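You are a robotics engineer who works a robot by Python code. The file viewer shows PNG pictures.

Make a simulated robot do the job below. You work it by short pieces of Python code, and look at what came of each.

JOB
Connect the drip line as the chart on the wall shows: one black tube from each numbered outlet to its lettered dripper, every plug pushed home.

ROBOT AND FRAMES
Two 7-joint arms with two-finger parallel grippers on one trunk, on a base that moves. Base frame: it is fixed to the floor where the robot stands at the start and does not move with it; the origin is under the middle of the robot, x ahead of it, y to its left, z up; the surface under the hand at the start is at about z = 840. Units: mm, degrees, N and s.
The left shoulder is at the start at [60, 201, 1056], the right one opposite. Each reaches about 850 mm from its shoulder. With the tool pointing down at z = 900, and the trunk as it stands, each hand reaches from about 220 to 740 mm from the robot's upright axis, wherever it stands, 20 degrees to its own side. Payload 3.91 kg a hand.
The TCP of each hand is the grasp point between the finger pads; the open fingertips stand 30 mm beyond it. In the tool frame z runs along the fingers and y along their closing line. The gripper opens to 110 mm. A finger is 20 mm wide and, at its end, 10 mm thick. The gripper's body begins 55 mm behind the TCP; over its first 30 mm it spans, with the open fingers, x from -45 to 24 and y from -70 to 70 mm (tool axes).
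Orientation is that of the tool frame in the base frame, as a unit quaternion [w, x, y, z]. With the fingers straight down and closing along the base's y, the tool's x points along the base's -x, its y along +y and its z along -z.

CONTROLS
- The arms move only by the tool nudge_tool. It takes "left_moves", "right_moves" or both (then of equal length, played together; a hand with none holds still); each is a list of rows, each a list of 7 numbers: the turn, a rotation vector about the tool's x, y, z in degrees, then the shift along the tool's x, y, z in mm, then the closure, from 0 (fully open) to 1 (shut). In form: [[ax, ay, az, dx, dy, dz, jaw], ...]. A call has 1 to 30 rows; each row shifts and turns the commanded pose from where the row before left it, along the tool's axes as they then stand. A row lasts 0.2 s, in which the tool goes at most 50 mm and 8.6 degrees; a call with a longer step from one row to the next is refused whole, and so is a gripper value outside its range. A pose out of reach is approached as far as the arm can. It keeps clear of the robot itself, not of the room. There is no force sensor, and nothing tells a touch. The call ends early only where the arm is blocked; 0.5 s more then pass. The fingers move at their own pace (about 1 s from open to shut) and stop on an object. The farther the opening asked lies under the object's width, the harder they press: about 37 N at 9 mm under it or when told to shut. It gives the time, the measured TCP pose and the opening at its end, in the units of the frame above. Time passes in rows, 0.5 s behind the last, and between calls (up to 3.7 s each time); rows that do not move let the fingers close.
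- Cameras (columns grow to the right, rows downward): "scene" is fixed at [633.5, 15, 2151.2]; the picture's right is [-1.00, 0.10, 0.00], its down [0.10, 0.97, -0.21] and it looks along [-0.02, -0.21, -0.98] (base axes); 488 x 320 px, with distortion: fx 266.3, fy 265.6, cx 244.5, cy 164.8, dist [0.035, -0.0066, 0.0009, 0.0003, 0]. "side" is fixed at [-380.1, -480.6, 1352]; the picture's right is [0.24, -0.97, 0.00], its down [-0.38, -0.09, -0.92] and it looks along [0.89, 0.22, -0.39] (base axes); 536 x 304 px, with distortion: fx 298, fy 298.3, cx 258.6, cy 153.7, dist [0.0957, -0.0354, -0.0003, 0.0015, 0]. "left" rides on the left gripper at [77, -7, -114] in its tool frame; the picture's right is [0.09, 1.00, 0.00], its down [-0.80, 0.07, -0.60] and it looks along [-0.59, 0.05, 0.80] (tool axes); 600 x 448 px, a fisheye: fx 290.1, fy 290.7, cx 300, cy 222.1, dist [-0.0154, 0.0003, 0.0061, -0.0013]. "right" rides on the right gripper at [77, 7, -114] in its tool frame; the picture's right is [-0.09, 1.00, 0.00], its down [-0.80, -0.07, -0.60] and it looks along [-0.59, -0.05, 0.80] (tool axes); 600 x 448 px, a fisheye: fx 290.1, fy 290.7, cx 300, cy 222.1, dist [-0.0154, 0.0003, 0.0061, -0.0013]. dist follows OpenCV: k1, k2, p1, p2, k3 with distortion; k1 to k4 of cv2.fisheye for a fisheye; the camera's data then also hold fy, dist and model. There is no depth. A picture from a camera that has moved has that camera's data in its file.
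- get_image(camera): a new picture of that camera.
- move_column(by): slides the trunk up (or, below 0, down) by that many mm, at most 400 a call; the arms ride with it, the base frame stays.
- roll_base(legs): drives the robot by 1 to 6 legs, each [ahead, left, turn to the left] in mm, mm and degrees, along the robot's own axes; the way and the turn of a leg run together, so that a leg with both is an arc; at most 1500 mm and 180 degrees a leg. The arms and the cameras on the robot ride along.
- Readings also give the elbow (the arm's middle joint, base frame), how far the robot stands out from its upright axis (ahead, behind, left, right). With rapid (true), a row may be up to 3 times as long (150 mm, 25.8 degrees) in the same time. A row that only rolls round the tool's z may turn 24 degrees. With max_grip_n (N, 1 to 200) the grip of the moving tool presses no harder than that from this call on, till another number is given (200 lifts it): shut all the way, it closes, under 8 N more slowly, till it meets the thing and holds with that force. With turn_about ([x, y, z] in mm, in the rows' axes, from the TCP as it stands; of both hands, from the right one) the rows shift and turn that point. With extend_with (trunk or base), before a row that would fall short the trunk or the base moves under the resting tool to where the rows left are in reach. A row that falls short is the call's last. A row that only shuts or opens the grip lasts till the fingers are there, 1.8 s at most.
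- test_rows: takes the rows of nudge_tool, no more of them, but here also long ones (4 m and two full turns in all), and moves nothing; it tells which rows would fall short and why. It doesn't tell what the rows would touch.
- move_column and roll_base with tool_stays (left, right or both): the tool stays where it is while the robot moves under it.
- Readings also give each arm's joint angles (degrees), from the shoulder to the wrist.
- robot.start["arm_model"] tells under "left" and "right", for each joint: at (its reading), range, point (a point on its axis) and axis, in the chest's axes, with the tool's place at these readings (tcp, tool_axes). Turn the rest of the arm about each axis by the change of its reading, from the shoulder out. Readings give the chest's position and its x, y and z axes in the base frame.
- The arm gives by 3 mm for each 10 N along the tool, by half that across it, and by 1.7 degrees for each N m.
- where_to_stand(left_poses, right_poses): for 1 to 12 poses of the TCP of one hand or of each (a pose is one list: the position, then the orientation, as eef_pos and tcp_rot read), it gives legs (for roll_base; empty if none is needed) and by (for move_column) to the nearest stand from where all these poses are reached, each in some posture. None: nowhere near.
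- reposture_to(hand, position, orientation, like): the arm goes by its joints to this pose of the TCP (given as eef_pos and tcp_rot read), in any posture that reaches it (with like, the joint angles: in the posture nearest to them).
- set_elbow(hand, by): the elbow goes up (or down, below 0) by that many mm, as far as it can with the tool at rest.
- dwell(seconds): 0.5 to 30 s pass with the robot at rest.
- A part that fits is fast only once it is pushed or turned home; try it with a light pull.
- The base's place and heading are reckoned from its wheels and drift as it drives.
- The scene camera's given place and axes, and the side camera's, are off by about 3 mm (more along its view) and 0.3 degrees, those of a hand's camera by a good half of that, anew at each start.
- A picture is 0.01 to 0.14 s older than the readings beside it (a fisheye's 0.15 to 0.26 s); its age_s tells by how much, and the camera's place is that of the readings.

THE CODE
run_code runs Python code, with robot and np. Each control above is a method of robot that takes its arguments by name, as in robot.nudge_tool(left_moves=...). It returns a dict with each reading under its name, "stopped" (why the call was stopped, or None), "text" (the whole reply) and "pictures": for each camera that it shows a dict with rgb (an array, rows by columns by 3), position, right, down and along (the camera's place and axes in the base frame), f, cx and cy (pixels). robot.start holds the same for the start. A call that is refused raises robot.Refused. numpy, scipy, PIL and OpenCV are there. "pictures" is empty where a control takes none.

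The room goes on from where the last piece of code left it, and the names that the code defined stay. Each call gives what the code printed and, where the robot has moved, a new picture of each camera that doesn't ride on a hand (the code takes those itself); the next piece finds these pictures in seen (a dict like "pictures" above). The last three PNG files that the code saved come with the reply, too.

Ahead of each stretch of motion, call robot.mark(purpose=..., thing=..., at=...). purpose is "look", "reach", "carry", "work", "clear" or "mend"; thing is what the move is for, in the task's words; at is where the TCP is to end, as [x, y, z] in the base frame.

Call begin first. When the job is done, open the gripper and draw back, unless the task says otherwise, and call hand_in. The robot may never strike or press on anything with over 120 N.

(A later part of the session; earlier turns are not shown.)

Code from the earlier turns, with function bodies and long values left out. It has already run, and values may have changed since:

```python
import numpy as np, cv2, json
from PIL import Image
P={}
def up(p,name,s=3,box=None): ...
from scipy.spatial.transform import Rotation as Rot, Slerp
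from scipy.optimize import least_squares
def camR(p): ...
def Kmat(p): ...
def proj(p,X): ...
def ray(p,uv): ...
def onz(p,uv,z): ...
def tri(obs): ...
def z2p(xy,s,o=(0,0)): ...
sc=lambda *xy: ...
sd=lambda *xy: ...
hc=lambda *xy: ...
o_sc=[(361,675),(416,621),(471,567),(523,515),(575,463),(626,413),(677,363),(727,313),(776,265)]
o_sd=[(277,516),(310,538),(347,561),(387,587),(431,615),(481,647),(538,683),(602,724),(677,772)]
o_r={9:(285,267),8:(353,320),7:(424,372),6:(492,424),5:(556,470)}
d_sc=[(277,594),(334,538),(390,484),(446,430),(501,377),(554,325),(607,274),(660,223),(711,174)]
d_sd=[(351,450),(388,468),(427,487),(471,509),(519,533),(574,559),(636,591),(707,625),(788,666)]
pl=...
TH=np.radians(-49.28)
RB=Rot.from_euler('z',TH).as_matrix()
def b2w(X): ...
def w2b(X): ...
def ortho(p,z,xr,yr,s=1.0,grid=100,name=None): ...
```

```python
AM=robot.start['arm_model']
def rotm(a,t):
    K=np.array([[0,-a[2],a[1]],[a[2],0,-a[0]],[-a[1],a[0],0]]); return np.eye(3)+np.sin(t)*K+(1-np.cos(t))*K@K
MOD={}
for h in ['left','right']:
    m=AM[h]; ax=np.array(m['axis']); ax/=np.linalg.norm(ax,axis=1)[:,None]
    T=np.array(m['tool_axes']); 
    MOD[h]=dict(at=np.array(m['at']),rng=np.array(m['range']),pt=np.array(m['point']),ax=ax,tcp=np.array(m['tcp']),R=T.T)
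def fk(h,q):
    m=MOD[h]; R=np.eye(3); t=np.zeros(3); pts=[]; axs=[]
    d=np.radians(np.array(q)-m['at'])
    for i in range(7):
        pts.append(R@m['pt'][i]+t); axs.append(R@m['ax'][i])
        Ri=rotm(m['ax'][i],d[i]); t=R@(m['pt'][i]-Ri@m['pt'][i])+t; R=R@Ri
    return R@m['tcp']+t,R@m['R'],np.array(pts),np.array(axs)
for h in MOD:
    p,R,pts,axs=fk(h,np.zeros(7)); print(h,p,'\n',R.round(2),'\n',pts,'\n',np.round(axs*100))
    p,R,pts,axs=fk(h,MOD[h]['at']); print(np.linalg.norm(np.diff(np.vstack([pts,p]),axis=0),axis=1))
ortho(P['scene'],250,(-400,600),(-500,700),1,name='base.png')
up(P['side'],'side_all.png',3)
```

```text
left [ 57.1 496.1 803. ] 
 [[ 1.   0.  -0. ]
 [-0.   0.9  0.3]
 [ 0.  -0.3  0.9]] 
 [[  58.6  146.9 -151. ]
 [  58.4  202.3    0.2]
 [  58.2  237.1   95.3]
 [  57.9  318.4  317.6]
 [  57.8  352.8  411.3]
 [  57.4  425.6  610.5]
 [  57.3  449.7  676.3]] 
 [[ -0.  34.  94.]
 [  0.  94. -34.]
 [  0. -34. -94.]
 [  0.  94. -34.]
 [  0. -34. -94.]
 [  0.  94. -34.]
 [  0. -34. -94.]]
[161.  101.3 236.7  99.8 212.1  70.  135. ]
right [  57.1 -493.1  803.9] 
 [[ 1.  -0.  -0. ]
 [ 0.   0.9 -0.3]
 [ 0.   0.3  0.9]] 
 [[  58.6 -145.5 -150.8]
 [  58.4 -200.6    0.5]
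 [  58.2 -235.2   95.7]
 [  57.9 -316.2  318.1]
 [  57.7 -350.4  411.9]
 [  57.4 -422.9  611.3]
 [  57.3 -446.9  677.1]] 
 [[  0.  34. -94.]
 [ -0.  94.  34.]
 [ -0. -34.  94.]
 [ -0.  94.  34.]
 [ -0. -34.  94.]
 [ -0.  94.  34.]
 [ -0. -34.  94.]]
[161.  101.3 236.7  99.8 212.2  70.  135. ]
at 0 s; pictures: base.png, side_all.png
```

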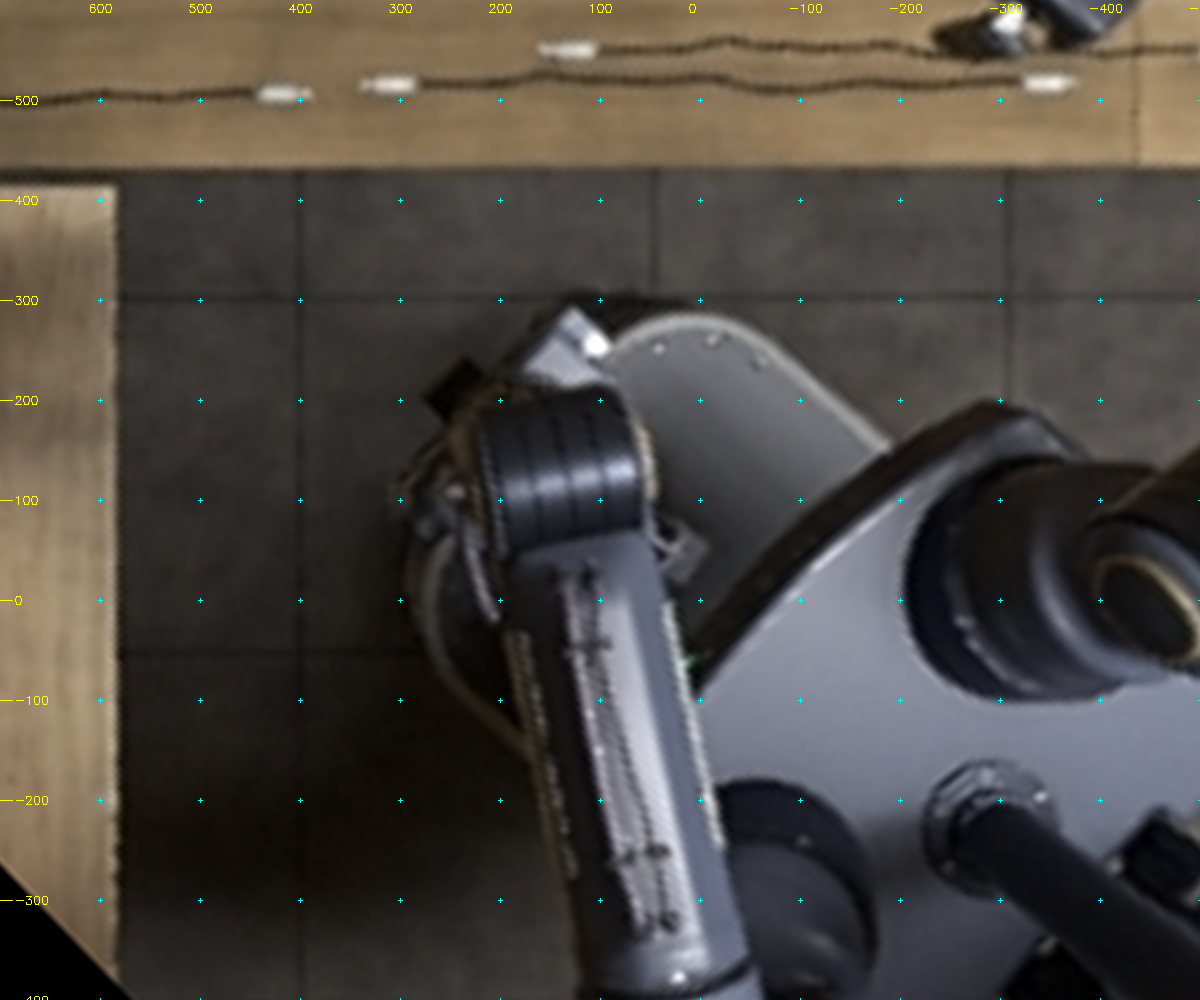

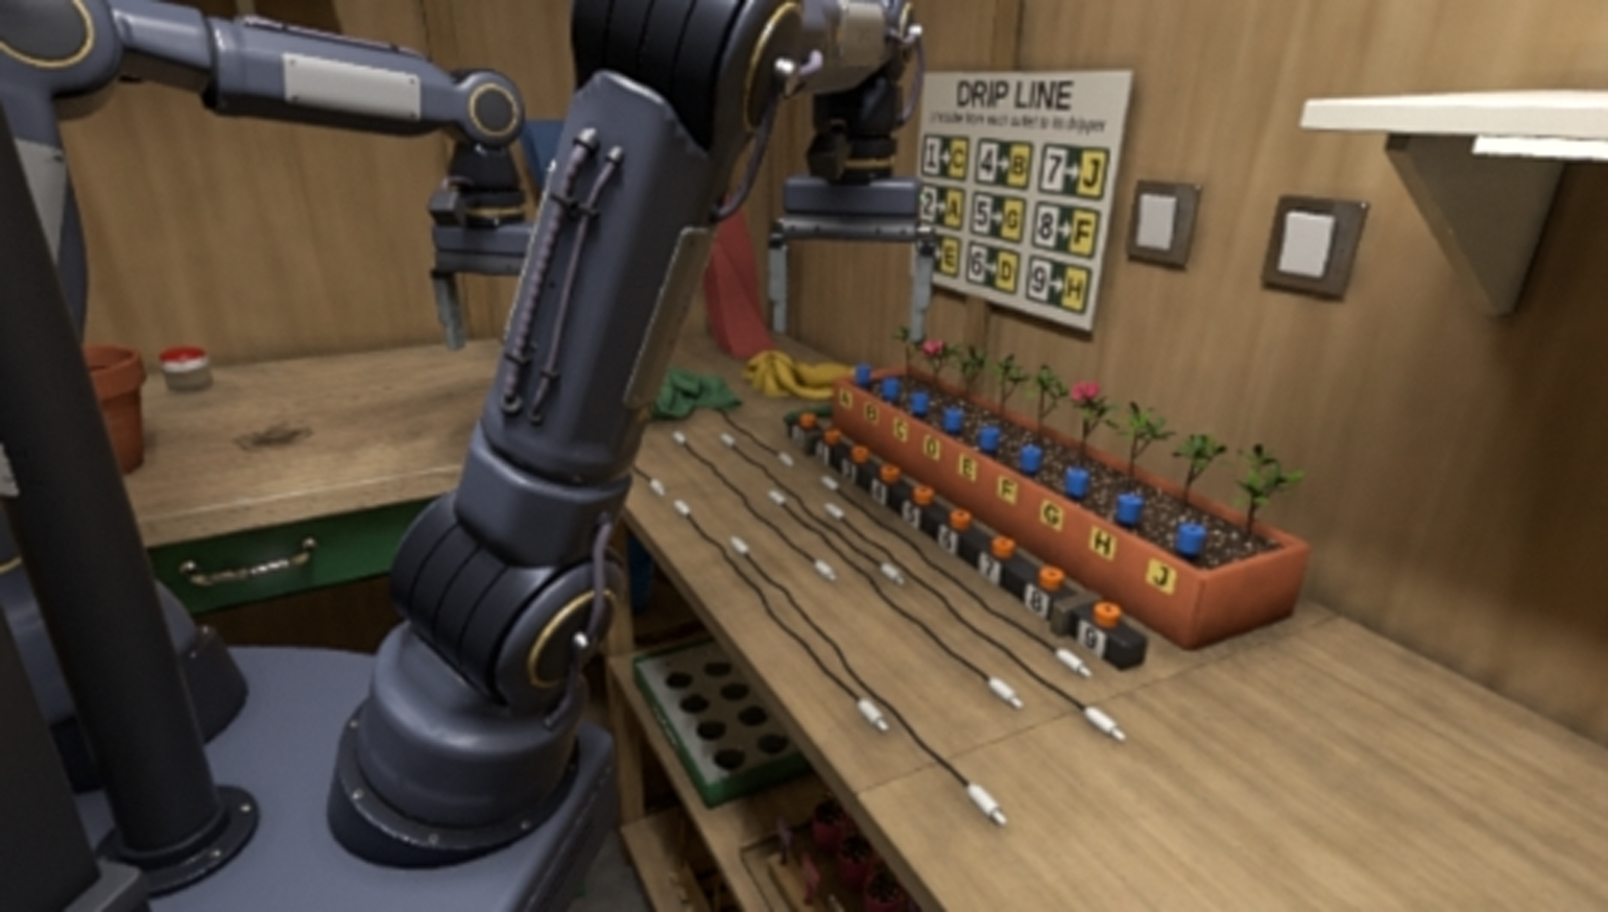

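```python
print('green corner',w2b(tri([(P['scene'],z2p((703,695),3)),(P['left'],hc(630,480)),(P['right'],hc(988,452))])[0]))
def ik(h,p,R,q0,n=60,center=0.02):
    m=MOD[h]; q=np.array(q0,float); mid=m['rng'].mean(1); half=(m['rng'][:,1]-m['rng'][:,0])/2
    for it in range(n):
        pc,Rc,pts,axs=fk(h,q)
        e=np.r_[(p-pc)/300,Rot.from_matrix(R@Rc.T).as_rotvec()]
        J=np.vstack([np.cross(axs,pc-pts).T/300,axs.T])
        Ji=J.T@np.linalg.inv(J@J.T+1e-4*np.eye(6))
        x=(q-mid)/half; g=-center*(x+6*x**7) if it<n-6 else 0*x
        dq=Ji@e+(np.eye(7)-Ji@J)@g
        dq*=min(1,0.3/max(1e-9,abs(dq).max()))
        q=np.clip(q+np.degrees(dq),m['rng'][:,0],m['rng'][:,1])
    pc,Rc,pts,axs=fk(h,q)
    return q,np.linalg.norm(p-pc)+300*np.linalg.norm(Rot.from_matrix(R@Rc.T).as_rotvec()),pts
def Rpick(az,al):
    # plug lies pointing along azimuth az; camera on the plug's tip side
    p=np.array([np.cos(np.radians(az)),np.sin(np.radians(az)),0]); d=np.array([0,0,-1.]); a=np.radians(al)
    z=np.cos(a)*p+np.sin(a)*d; x=np.sin(a)*p-np.cos(a)*d
    return np.c_[x,np.cross(z,x),z]
def Rins(psi,al):
    e=np.array([np.cos(np.radians(psi)),np.sin(np.radians(psi)),0]); d=np.array([0,0,-1.]); a=np.radians(al)
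    z=np.cos(a)*d+np.sin(a)*e; x=np.sin(a)*d-np.cos(a)*e
    return np.c_[x,np.cross(z,x),z]
G=np.array([-3,0,26.])
YS=506-73.7*np.arange(9)
def chk(h,g,R,stand,lab=''):
    p=np.array(g,float)-R@G-np.array(stand)
    q,e,pts=ik(h,p,R,MOD[h]['at'],n=120,center=0.05)
    print(lab,h,np.round(g),'err %.1f'%e,np.round(q),'elbow',np.round(pts[3]+stand))
stand=np.array([95,190,1055.])
for al in (55,):
    for X,yl,yr in [(685,350,-95),(648,272,-172),(625,557,113),(562,598,153),(501,245,-202),(472,890,442),(670,898,452)]:
        chk('left',(X,yl,850),Rpick(90,al),stand,'pick'); chk('right',(X,yr,850),Rpick(-90,al),stand,'pick')
    for i in (0,3,5,7,8):
        for psi in (-30,-70): chk('left',(829,YS[i],972),Rins(psi,al),stand,'drip %d'%psi)
    for i in (2,4,6,8):
        for psi in (0,45): chk('right',(829,YS[i],972),Rins(psi,al),stand,'drip %d'%psi)
    for i in (0,4,6): chk('left',(735,YS[i],907),Rins(-10,al),stand,'out')
    for i in (0,1,5,8): chk('right',(735,YS[i],907),Rins(10,al),stand,'out')
```

```text
green corner [404.4 557.1 847. ]
pick left [685 350 850] err 0.0 [-26.  70. -19.  61. -36.  73. -56.] elbow [ 439.  303. 1213.]
pick right [685 -95 850] err 0.0 [-15.  62. -20.  70. -42.  63. -62.] elbow [ 441.    8. 1233.]
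pick left [648 272 850] err 0.0 [-34.  72. -17.  63. -33.  76. -49.] elbow [ 420.  262. 1217.]
pick right [ 648 -172  850] err 0.0 [ -9.  54. -22.  81. -48.  55. -62.] elbow [ 423.  -36. 1257.]
pick left [625 557 850] err 0.0 [-11.  52. -23.  87. -49.  52. -60.] elbow [ 413.  419. 1270.]
pick right [625 113 850] err 0.0 [-35.  69. -16.  69. -34.  74. -45.] elbow [ 411.  119. 1231.]
pick left [562 598 850] err 0.0 [ -9.  44. -27. 101. -57.  44. -55.] elbow [ 385.  442. 1296.]
pick right [562 153 850] err 0.0 [-42.  67. -13.  79. -33.  73. -36.] elbow [ 385.  137. 1252.]
pick left [501 245 850] err 0.0 [-44.  60. -10.  94. -36.  68. -28.] elbow [ 365.  258. 1282.]
pick right [ 501 -202  850] err 0.0 [-11.  38. -26. 114. -67.  42. -43.] elbow [ 359.  -65. 1318.]
pick left [472 890 850] err 0.0 [ 33.  39. -23.  83. -53.  27. -94.] elbow [ 331.  592. 1262.]
pick right [472 442 850] err 1084.6 [ -15.  118.  -20.    2.  -77.  115. -172.] elbow [441. 118. 934.]
pick left [670 898 850] err 0.0 [  32.   70.  -16.   21.  -34.   60. -113.] elbow [ 422.  590. 1107.]
pick right [670 452 850] err 1315.5 [  13.  118.  -28.    2. -100.  115. -172.] elbow [445. -18. 885.]
drip -30 left [829. 506. 972.] err 0.0 [ 35.  51.  32.  63.   5.  30. -65.] elbow [ 368.  607. 1203.]
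drip -70 left [829. 506. 972.] err 457.6 [ 16.  95.  23.   2.  13. 115. -84.] elbow [478. 467. 996.]
drip -30 left [829. 285. 972.] err 0.0 [  8.  51.  19.  76. -15.   9. -27.] elbow [ 413.  500. 1243.]
drip -70 left [829. 285. 972.] err 0.0 [ 13.  68.  27.  37.  10.  63. -82.] elbow [ 458.  502. 1152.]
drip -30 left [829. 138. 972.] err 0.0 [-19.  58.  -1.  69. -14.   6.  -7.] elbow [ 426.  366. 1254.]
drip -70 left [829. 138. 972.] err 0.0 [ -0.  72.  26.  37.   7.  52. -72.] elbow [ 475.  425. 1152.]
drip -30 left [829. -10. 972.] err 0.0 [-36.  74. -13.  47. -15.  16.  11.] elbow [ 418.  246. 1207.]
drip -70 left [829. -10. 972.] err 4.5 [-19.  89.  17.   7.  11.  57. -61.] elbow [ 473.  289. 1097.]
drip -30 left [829. -84. 972.] err 0.0 [-38.  88. -11.  22. -18.  29.  16.] elbow [ 419.  201. 1141.]
drip -70 left [829. -84. 972.] err 53.3 [-25.  93.  24.   2.   1.  60. -56.] elbow [ 460.  253. 1087.]
drip 0 right [829. 359. 972.] err 0.0 [-46.  81. -30.  40. -36.  35.  65.] elbow [ 384.  198. 1187.]
drip 45 right [829. 359. 972.] err 0.0 [-18.  71.  14.  49. -12.  19. -24.] elbow [ 456.   44. 1195.]
drip 0 right [829. 211. 972.] err 0.0 [-47.  68. -43.  69. -28.  11.  58.] elbow [ 369.  161. 1252.]
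drip 45 right [829. 211. 972.] err 0.0 [  3.  60.  25.  65. -10.  19. -40.] elbow [ 446.  -80. 1209.]
drip 0 right [829.  64. 972.] err 0.0 [  -9.   49.    2.   82. -106.   21.   95.] elbow [ 406.  -49. 1277.]
drip 45 right [829.  64. 972.] err 0.0 [ 21.  56.  32.  66.  -1.  28. -61.] elbow [ 414. -168. 1201.]
drip 0 right [829. -84. 972.] err 0.0 [ -3.  44. -14.  82. -12.  -2.  -1.] elbow [ 388.  -84. 1288.]
drip 45 right [829. -84. 972.] err 0.0 [ 31.  56.  30.  53.  10.  46. -77.] elbow [ 393. -211. 1184.]
out left [735. 506. 907.] err 0.0 [ 29.  39.  12.  99. -37. -12.  -3.] elbow [ 339.  579. 1266.]
out left [735. 211. 907.] err 0.0 [-40.  57. -29.  99.  17. -20.  -6.] elbow [ 371.  286. 1291.]
out left [735.  64. 907.] err 0.0 [-64.  78. -49.  82.  14.  -2.  29.] elbow [ 299.  137. 1222.]
out right [735. 506. 907.] err 0.0 [-56.  93. -26.  33. -41.  37.  72.] elbow [ 344.  257. 1135.]
out right [735. 432. 907.] err 0.0 [-61.  84. -37.  58. -39.  20.  79.] elbow [ 317.  253. 1189.]
out right [735. 138. 907.] err 0.0 [  12.   57.   37.  102. -138.   44.  103.] elbow [ 431. -130. 1207.]
out right [735. -84. 907.] err 0.0 [ 18.  39.   4. 102. -26. -16.  -7.] elbow [ 356. -162. 1280.]
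at 0 s; pictures: none, as the robot has not moved
```

```python
for z in (0,100,200,250,300,350):
    print(z,'L',onz(P['left'],[hc(690,17),hc(600,10)],z)[:,:2].ravel(),'R',onz(P['right'],[hc(860,38),hc(740,32)],z)[:,:2].ravel(),'S',onz(P['scene'],z2p([(869,590),(862,645),(875,700)],3),z)[:,:2].ravel())
up(P['left'],'a.png',5,(200,0,420,120)); up(P['right'],'b.png',5,(300,0,520,120)); up(P['scene'],'c.png',8,(270,160,380,260))
```

```text
0 L [218.  167.9 225.4  -9.1] R [214.5 226.7 221.8 -49.8] S [ 255.1 -147.7  293.1   -5.7  278.4  136.8]
100 L [230.3 154.5 237.2  -8.1] R [222.5 181.8 229.2 -73.3] S [ 272.7 -140.1  308.9   -4.8  294.9  131.2]
200 L [242.6 141.  248.9  -7.1] R [230.4 136.9 236.5 -96.7] S [ 290.2 -132.6  324.7   -3.8  311.4  125.5]
250 L [248.8 134.3 254.7  -6.6] R [ 234.4  114.4  240.2 -108.4] S [ 299.  -128.8  332.6   -3.3  319.6  122.7]
300 L [254.9 127.6 260.6  -6.1] R [ 238.4   92.   243.9 -120.1] S [ 307.8 -125.   340.6   -2.8  327.9  119.9]
350 L [261.1 120.9 266.4  -5.7] R [ 242.3   69.5  247.6 -131.8] S [ 316.6 -121.2  348.5   -2.4  336.1  117. ]
at 0 s; pictures: a.png, b.png, c.png
```

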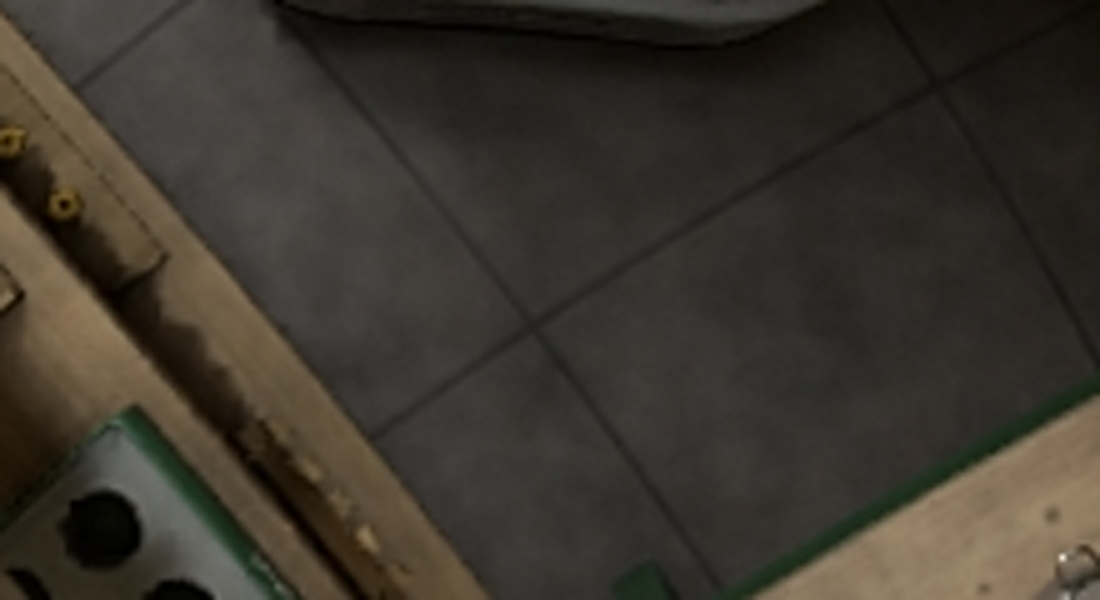

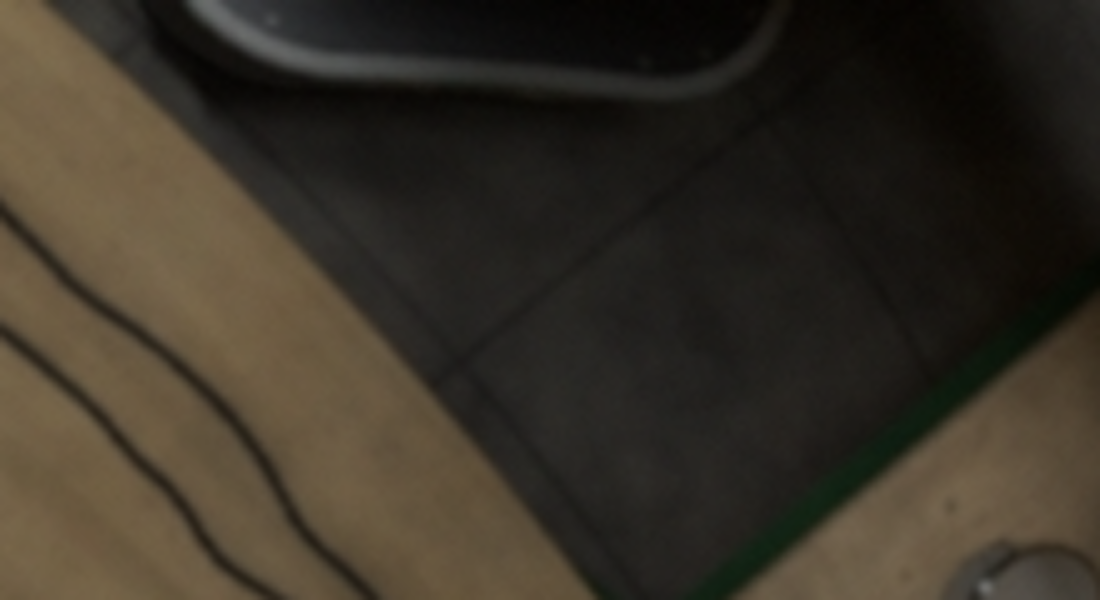

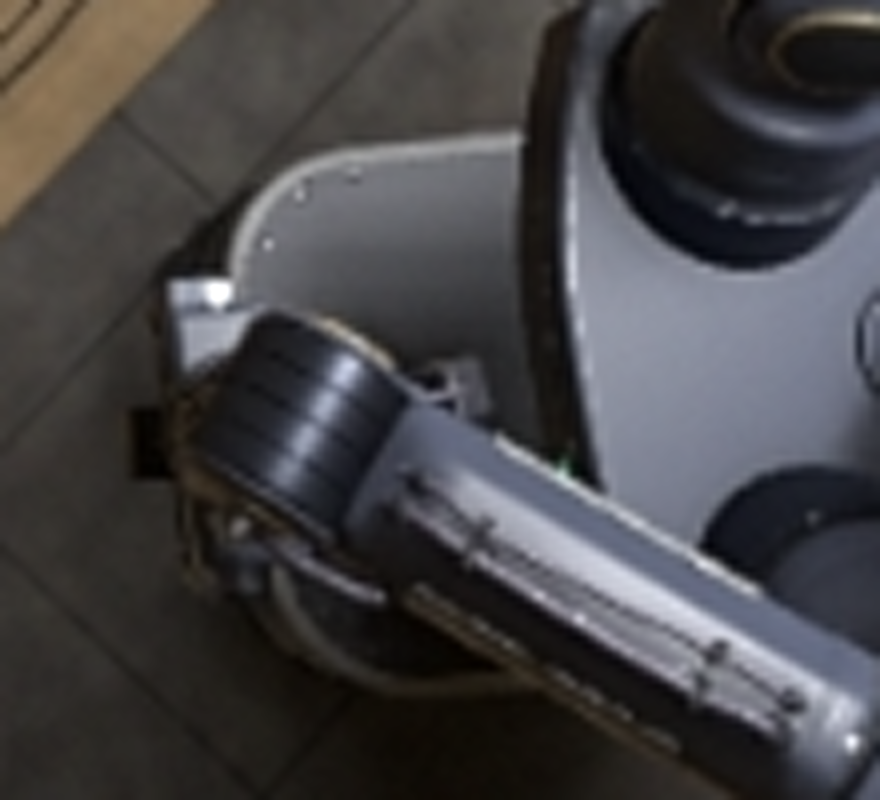

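```python
def leg(dx,dy,dth):
    t=np.radians(dth)
    V=np.eye(2) if abs(t)<1e-6 else np.array([[np.sin(t),-(1-np.cos(t))],[1-np.cos(t),np.sin(t)]])/t
    a=np.linalg.solve(V,[dx,dy]); return [float(a[0]),float(a[1]),float(dth)]
tg=b2w([125,100,0]); L=leg(tg[0],tg[1],-49.28); print(L)
robot.mark(purpose='reach',thing='black tubes on the bench',at=[float(v) for v in b2w([125+446,109,1115])])
ST=robot.roll_base(legs=[L]); print(ST['text'])
P0=P; P={}
for c in ['scene','side','left','right']:
    P[c]=robot.get_image(camera=c)['pictures'][c]
up(P['left'],'left.png',2); up(P['right'],'right.png',2)
```

```text
[160.20227048752542, 40.00174521328278, -49.28]
clock: 2.7
left_eef_pos: [460.0, -362.5, 1115.2]
left_tcp_rot: [0.0, 0.416, 0.909, 0.0]
left_opening: 109.9
left_joint angles: [-36.7, 31.4, -2.3, 78.5, -15.4, 82.1, 38.4]
left_elbow: [445.3, -52.2, 1364.9]
right_eef_pos: [146.6, -562.7, 1172.2]
right_tcp_rot: [-0.001, 0.417, 0.909, 0.001]
right_opening: 110.0
right_joint angles: [20.5, 3.9, 15.3, 82.7, -20.9, 91.5, -6.1]
right_elbow: [-30.3, -302.6, 1371.1]
trunk travel left (down, up): [-500.0, 90.0]
robot x, y, heading: [159.5, -32.1, -49.3]
stands out: [498.0, 287.0, 297.0, 429.0]
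chest position: [163.0, -33.4, 1055.5]
chest axes: [[0.653, -0.7574, -0.0014], [0.7574, 0.653, 0.0008], [0.0003, -0.0016, 1.0]]
at 3 s; pictures: scene, side, left.png, right.png
```

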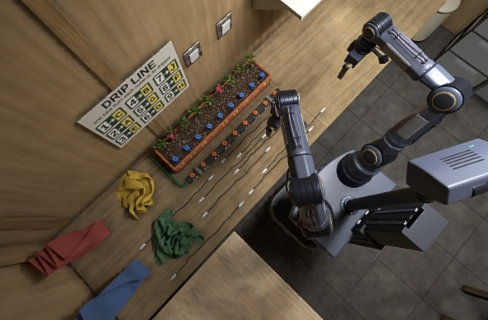

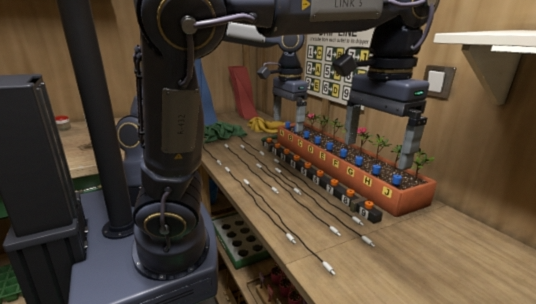

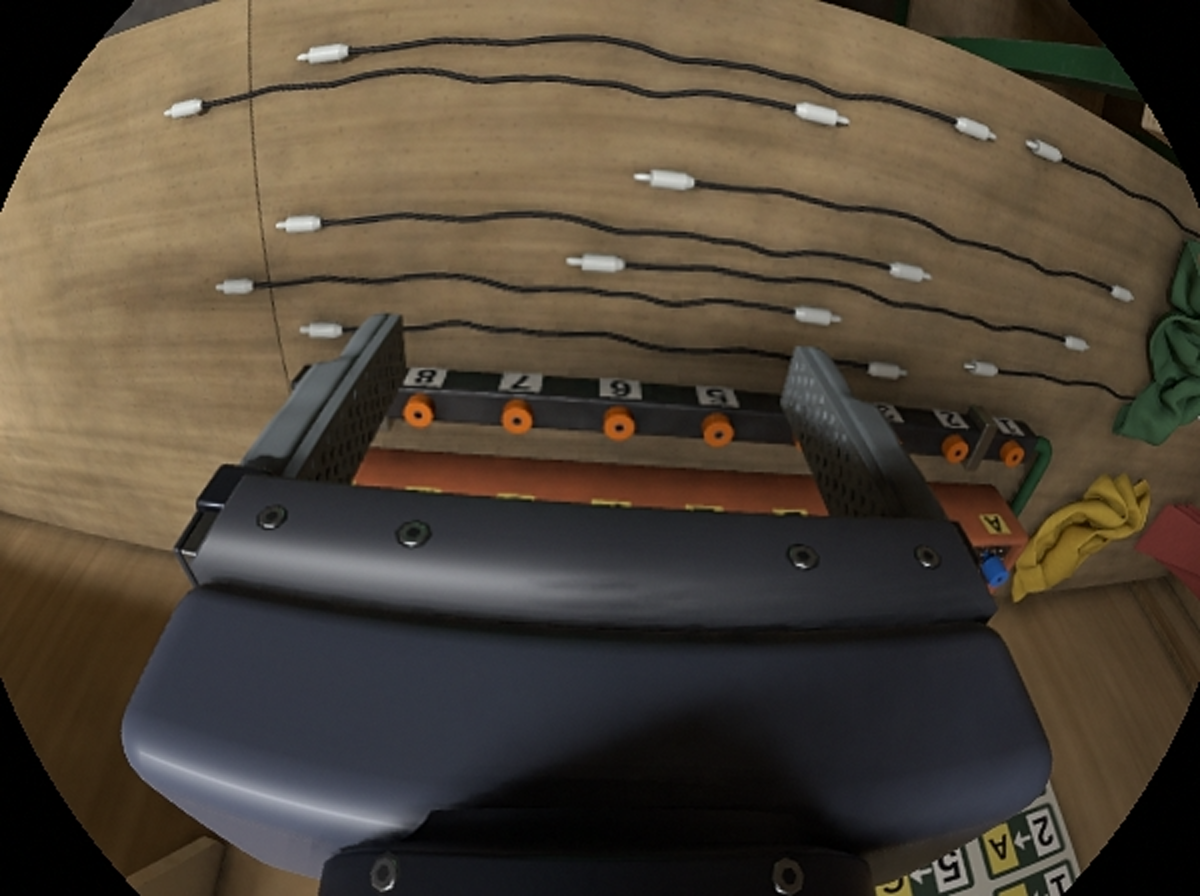

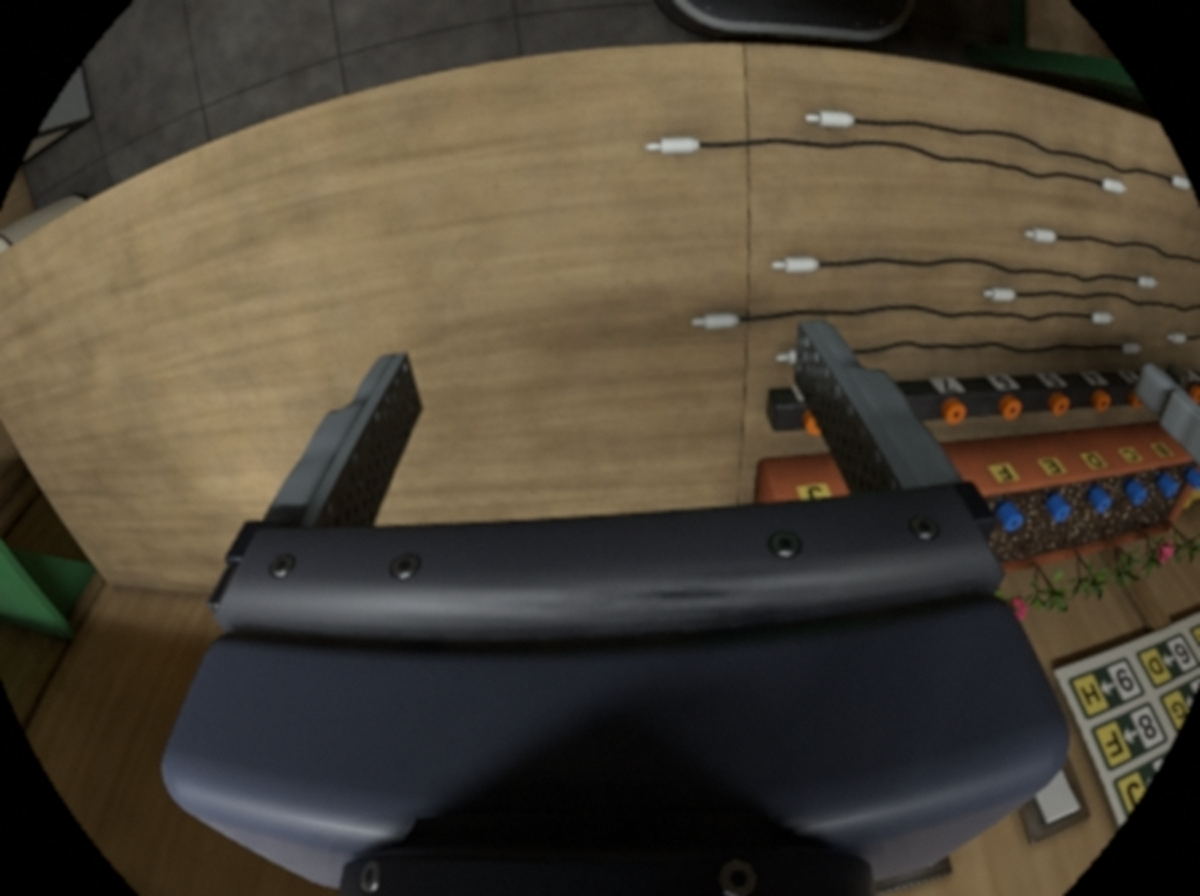

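```python
def q2R(q): return Rot.from_quat([q[1],q[2],q[3],q[0]]).as_matrix()
def pose(r,h): return w2b(r[h+'_eef_pos']), RB.T@q2R(r[h+'_tcp_rot'])
def tob(p):
    p=dict(p); p['position']=w2b(p['position'])
    for k in('right','down','along'): p[k]=w2b(p[k])
    return p
PICS=[]
def snap(c):
    r=robot.get_image(camera=c); p=tob(r['pictures'][c]); p['cam']=c
    if c in('left','right'):
        rr=r if c+'_eef_pos' in r else ST
        p['tp'],p['tR']=pose(rr,c); p['open']=rr[c+'_opening']
    p['id']=len(PICS); PICS.append(p); return p
r=robot.get_image(camera='left'); print(r.keys()); print(r['text'])
L0=snap('left'); R0=snap('right')
for p in (L0,R0):
    print(p['tp'],(p['position']-p['tp'])@p['tR'],np.round(camR(p)@p['tR']*1000))
def show(p,name,s=3,box=None,pts=None,lines=None,gain=1.0,flip=False):
    im=p['rgb']; 
    if box is None: box=(0,0,im.shape[1],im.shape[0])
    box=[int(v) for v in box]; box[0]=max(box[0],0); box[1]=max(box[1],0)
    im=cv2.resize(im[box[1]:box[3],box[0]:box[2]],None,fx=s,fy=s,interpolation=cv2.INTER_CUBIC)
    if gain!=1: im=np.clip(255*(im/255.)**(1/gain),0,255).astype(np.uint8)
    f=lambda X:(proj(p,X)-box[:2]+0.5)*s-0.5
    if pts is not None:
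        for u in f(pts):
            if abs(u).max()<1e4: cv2.drawMarker(im,(int(round(u[0])),int(round(u[1]))),(0,255,0),cv2.MARKER_CROSS,9,1)
    for l in (lines or []):
        cv2.polylines(im,[np.round(f(l)*16).astype(np.int32)],False,(0,255,255),1,cv2.LINE_AA,4)
    if flip: im=im[::-1,::-1].copy()
    if name: Image.fromarray(im).save(name)
    return im
def fingerlines(p,w=None):
    w=(p['open'] if w is None else w)/2
    return [np.array([[10,s*w,-20],[10,s*w,30],[-10,s*w,30],[-10,s*w,-20]])@p['tR'].T+p['tp'] for s in(-1,1)]
OUT=np.c_[np.full(9,734.5),YS,np.full(9,886.)]; DRP=np.c_[np.full(9,829.),YS,np.full(9,950.)]
show(L0,'a.png',4,(130,80,480,270),np.vstack([OUT,DRP]),fingerlines(L0),1.3)
show(R0,'b.png',4,(160,100,600,280),np.vstack([OUT,DRP]),fingerlines(R0),1.3)
show(L0,'c.png',10,(270,70,370,230))
```

```text
dict_keys(['stopped', 'text', 'taken', 'pictures'])
taken
[ 574.8  112.2 1115.2] [  76.4   -7.1 -114.2] [[  86.  996.   -3.]
 [-802.   67. -593.]
 [-591.   53.  805.]]
[ 522.1 -256.  1172.2] [  77.5    8.5 -116.1] [[ -87.  996.   -2.]
 [-801.  -71. -595.]
 [-593.  -50.  804.]]
at 3 s; pictures: a.png, b.png, c.png
```

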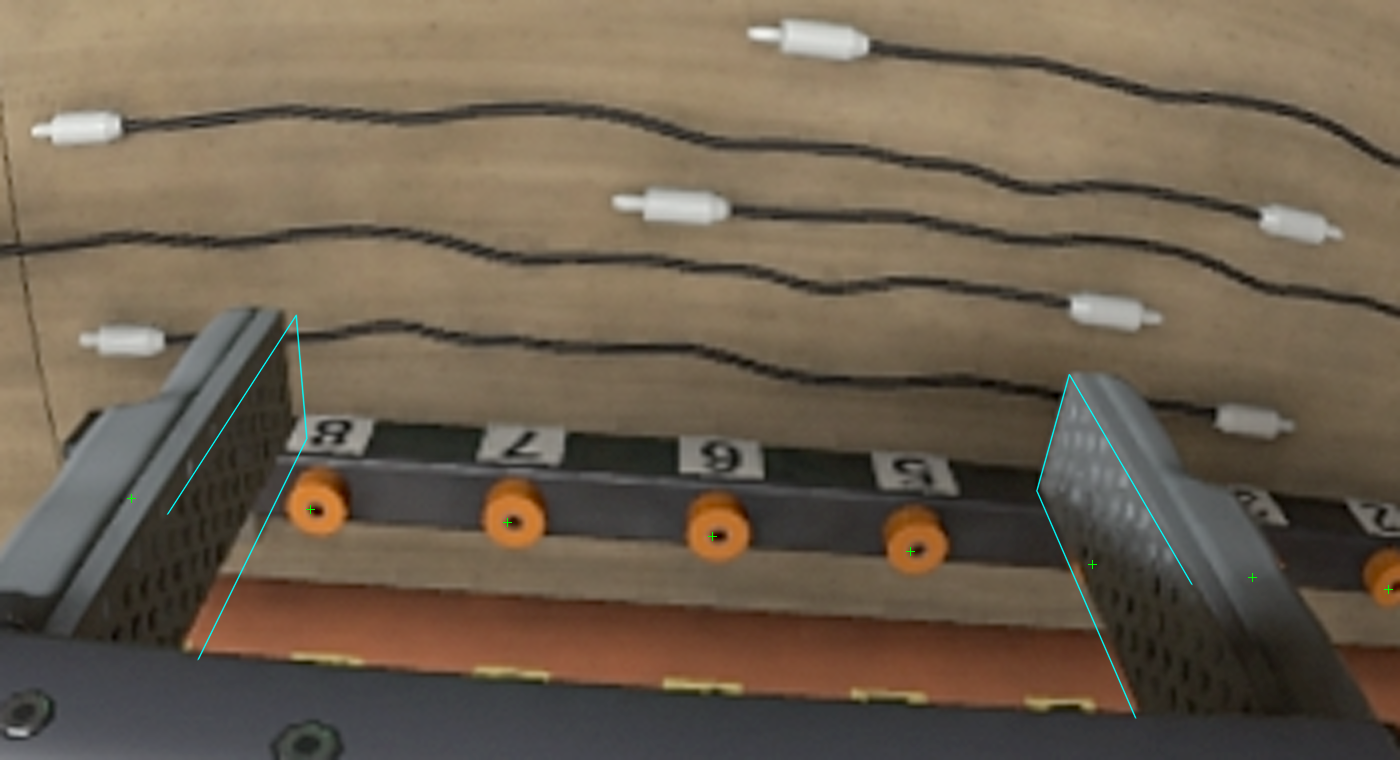

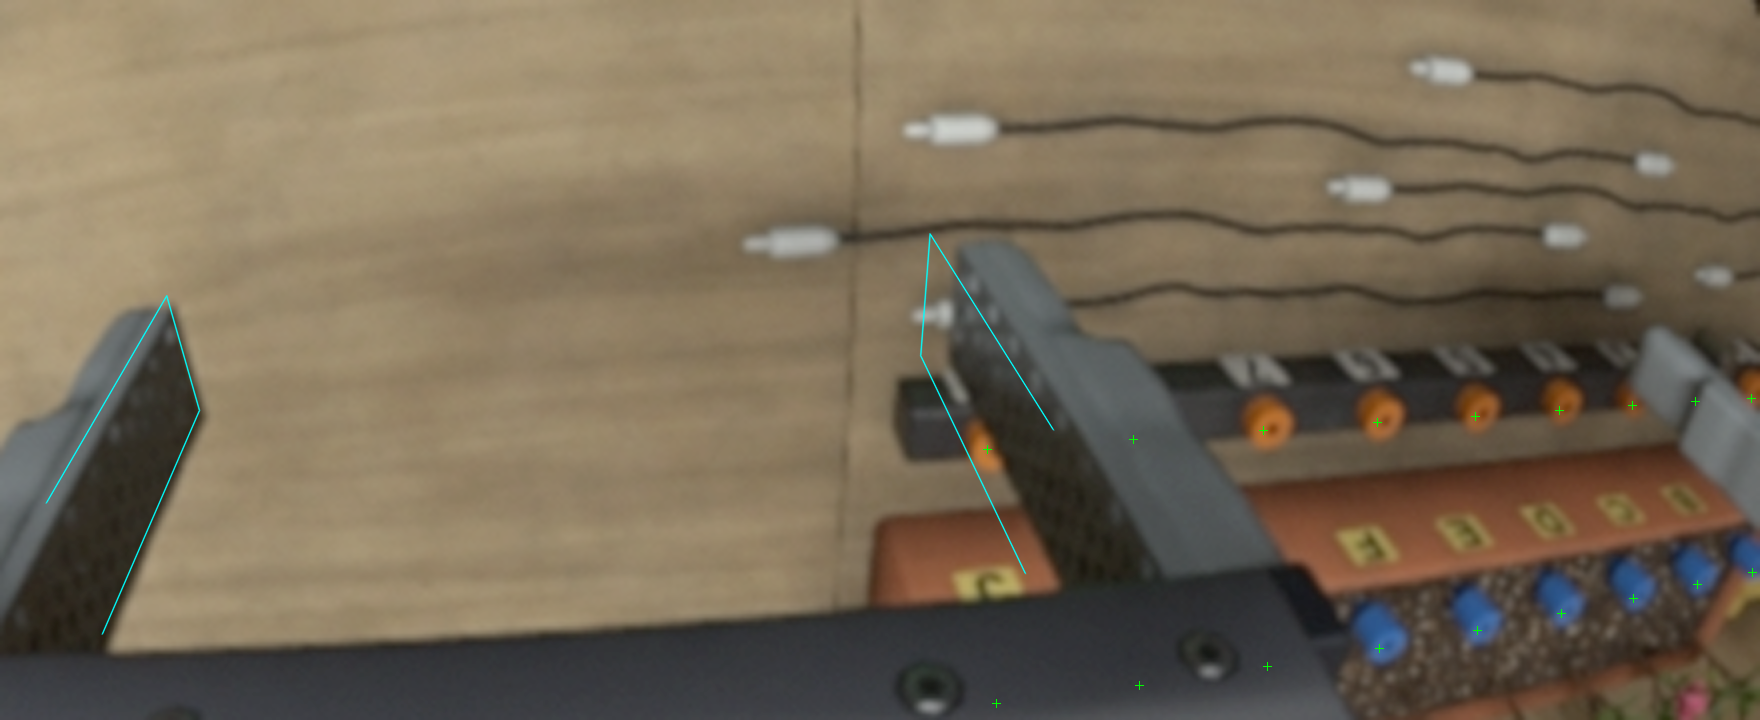

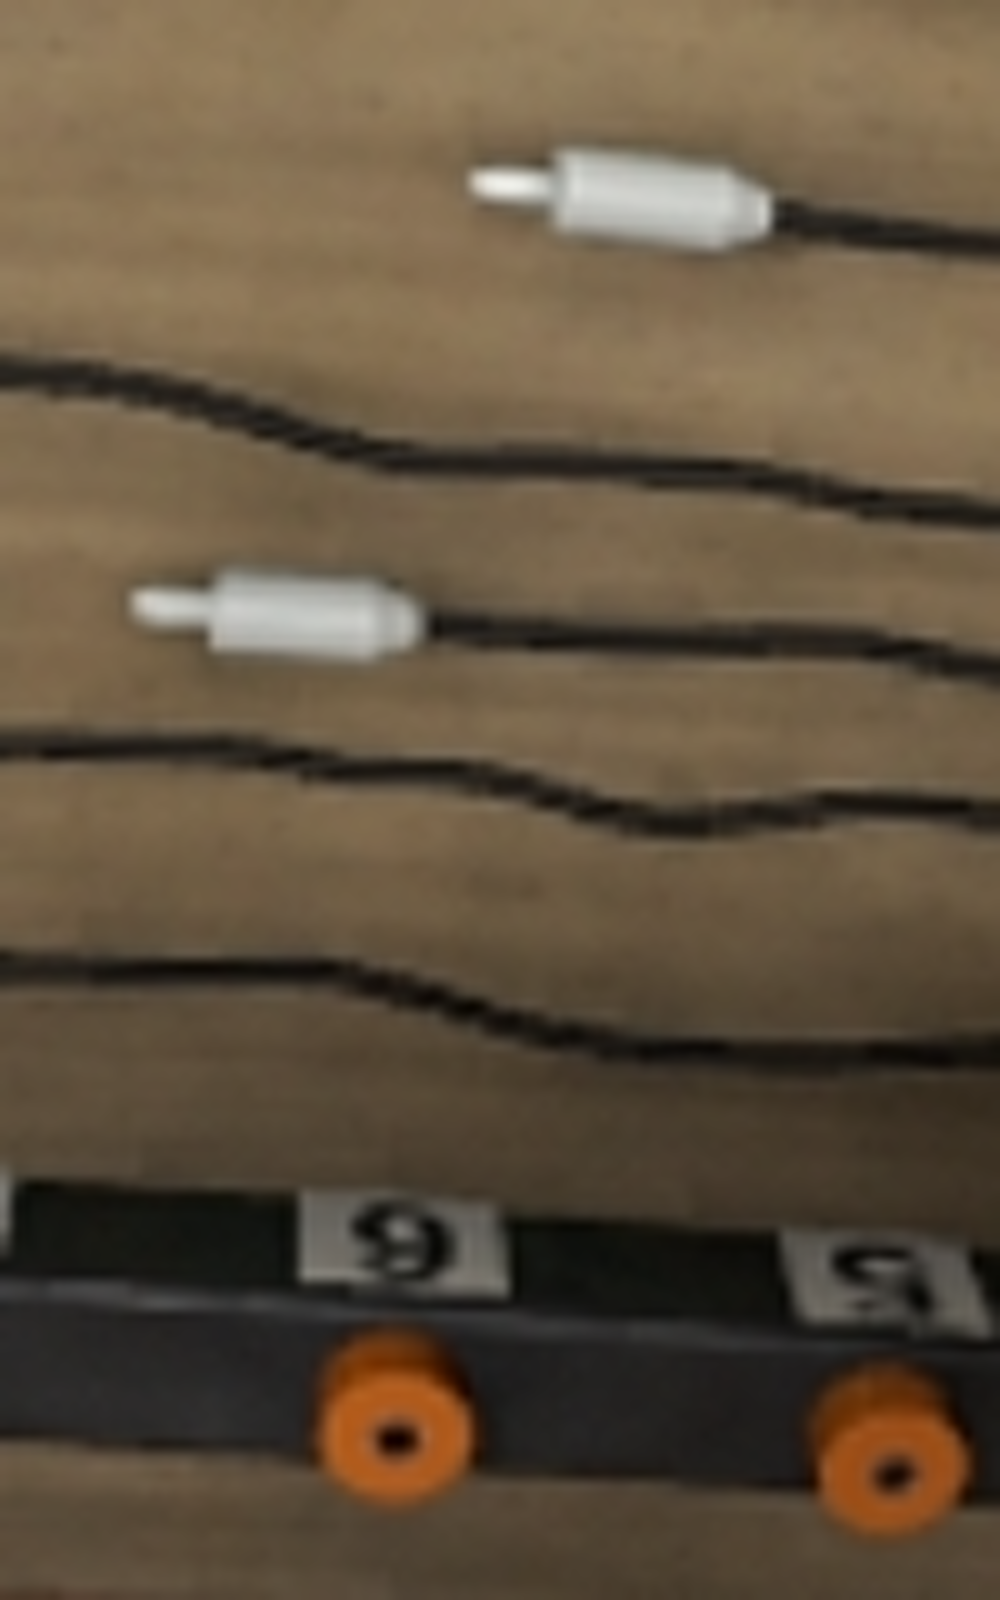

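```python
from scipy.ndimage import map_coordinates
def patch(p,c,ex,ey,w,h,s=10):
    a,b=np.meshgrid(np.arange(-w/2,w/2,1/s),np.arange(-h/2,h/2,1/s))
    W=np.array(c,float)+a.reshape(-1,1)*np.array(ex)+b.reshape(-1,1)*np.array(ey)
    uv=proj(p,W).astype(np.float32)
    im=cv2.remap(p['rgb'],uv[:,0].reshape(a.shape),uv[:,1].reshape(a.shape),cv2.INTER_CUBIC)
    for k in range(0,int(w)+1,5): cv2.line(im,(k*s,0),(k*s,8 if k%10 else 16),(0,255,0),1)
    for k in range(0,int(h)+1,5): cv2.line(im,(0,k*s),(8 if k%10 else 16,k*s),(0,255,0),1)
    return im
c1=onz(L0,hc(600,263),850)[0]; c2=onz(L0,hc(668,180),850)[0]; c3=onz(L0,hc(619,428),886)[0]
print(c1,c2,c3)
ims=[patch(L0,c1,(0,1,0),(1,0,0),60,30,12),patch(L0,c2,(0,1,0),(1,0,0),60,30,12),patch(L0,c3,(0,1,0),(1,0,0),60,40,12)]
Image.fromarray(np.vstack(ims)).save('a.png')
```

```text
[624.5 116.8 850. ] [561.9 155.4 850. ] [734.5 140.  886. ]
at 3 s; pictures: a.png
```

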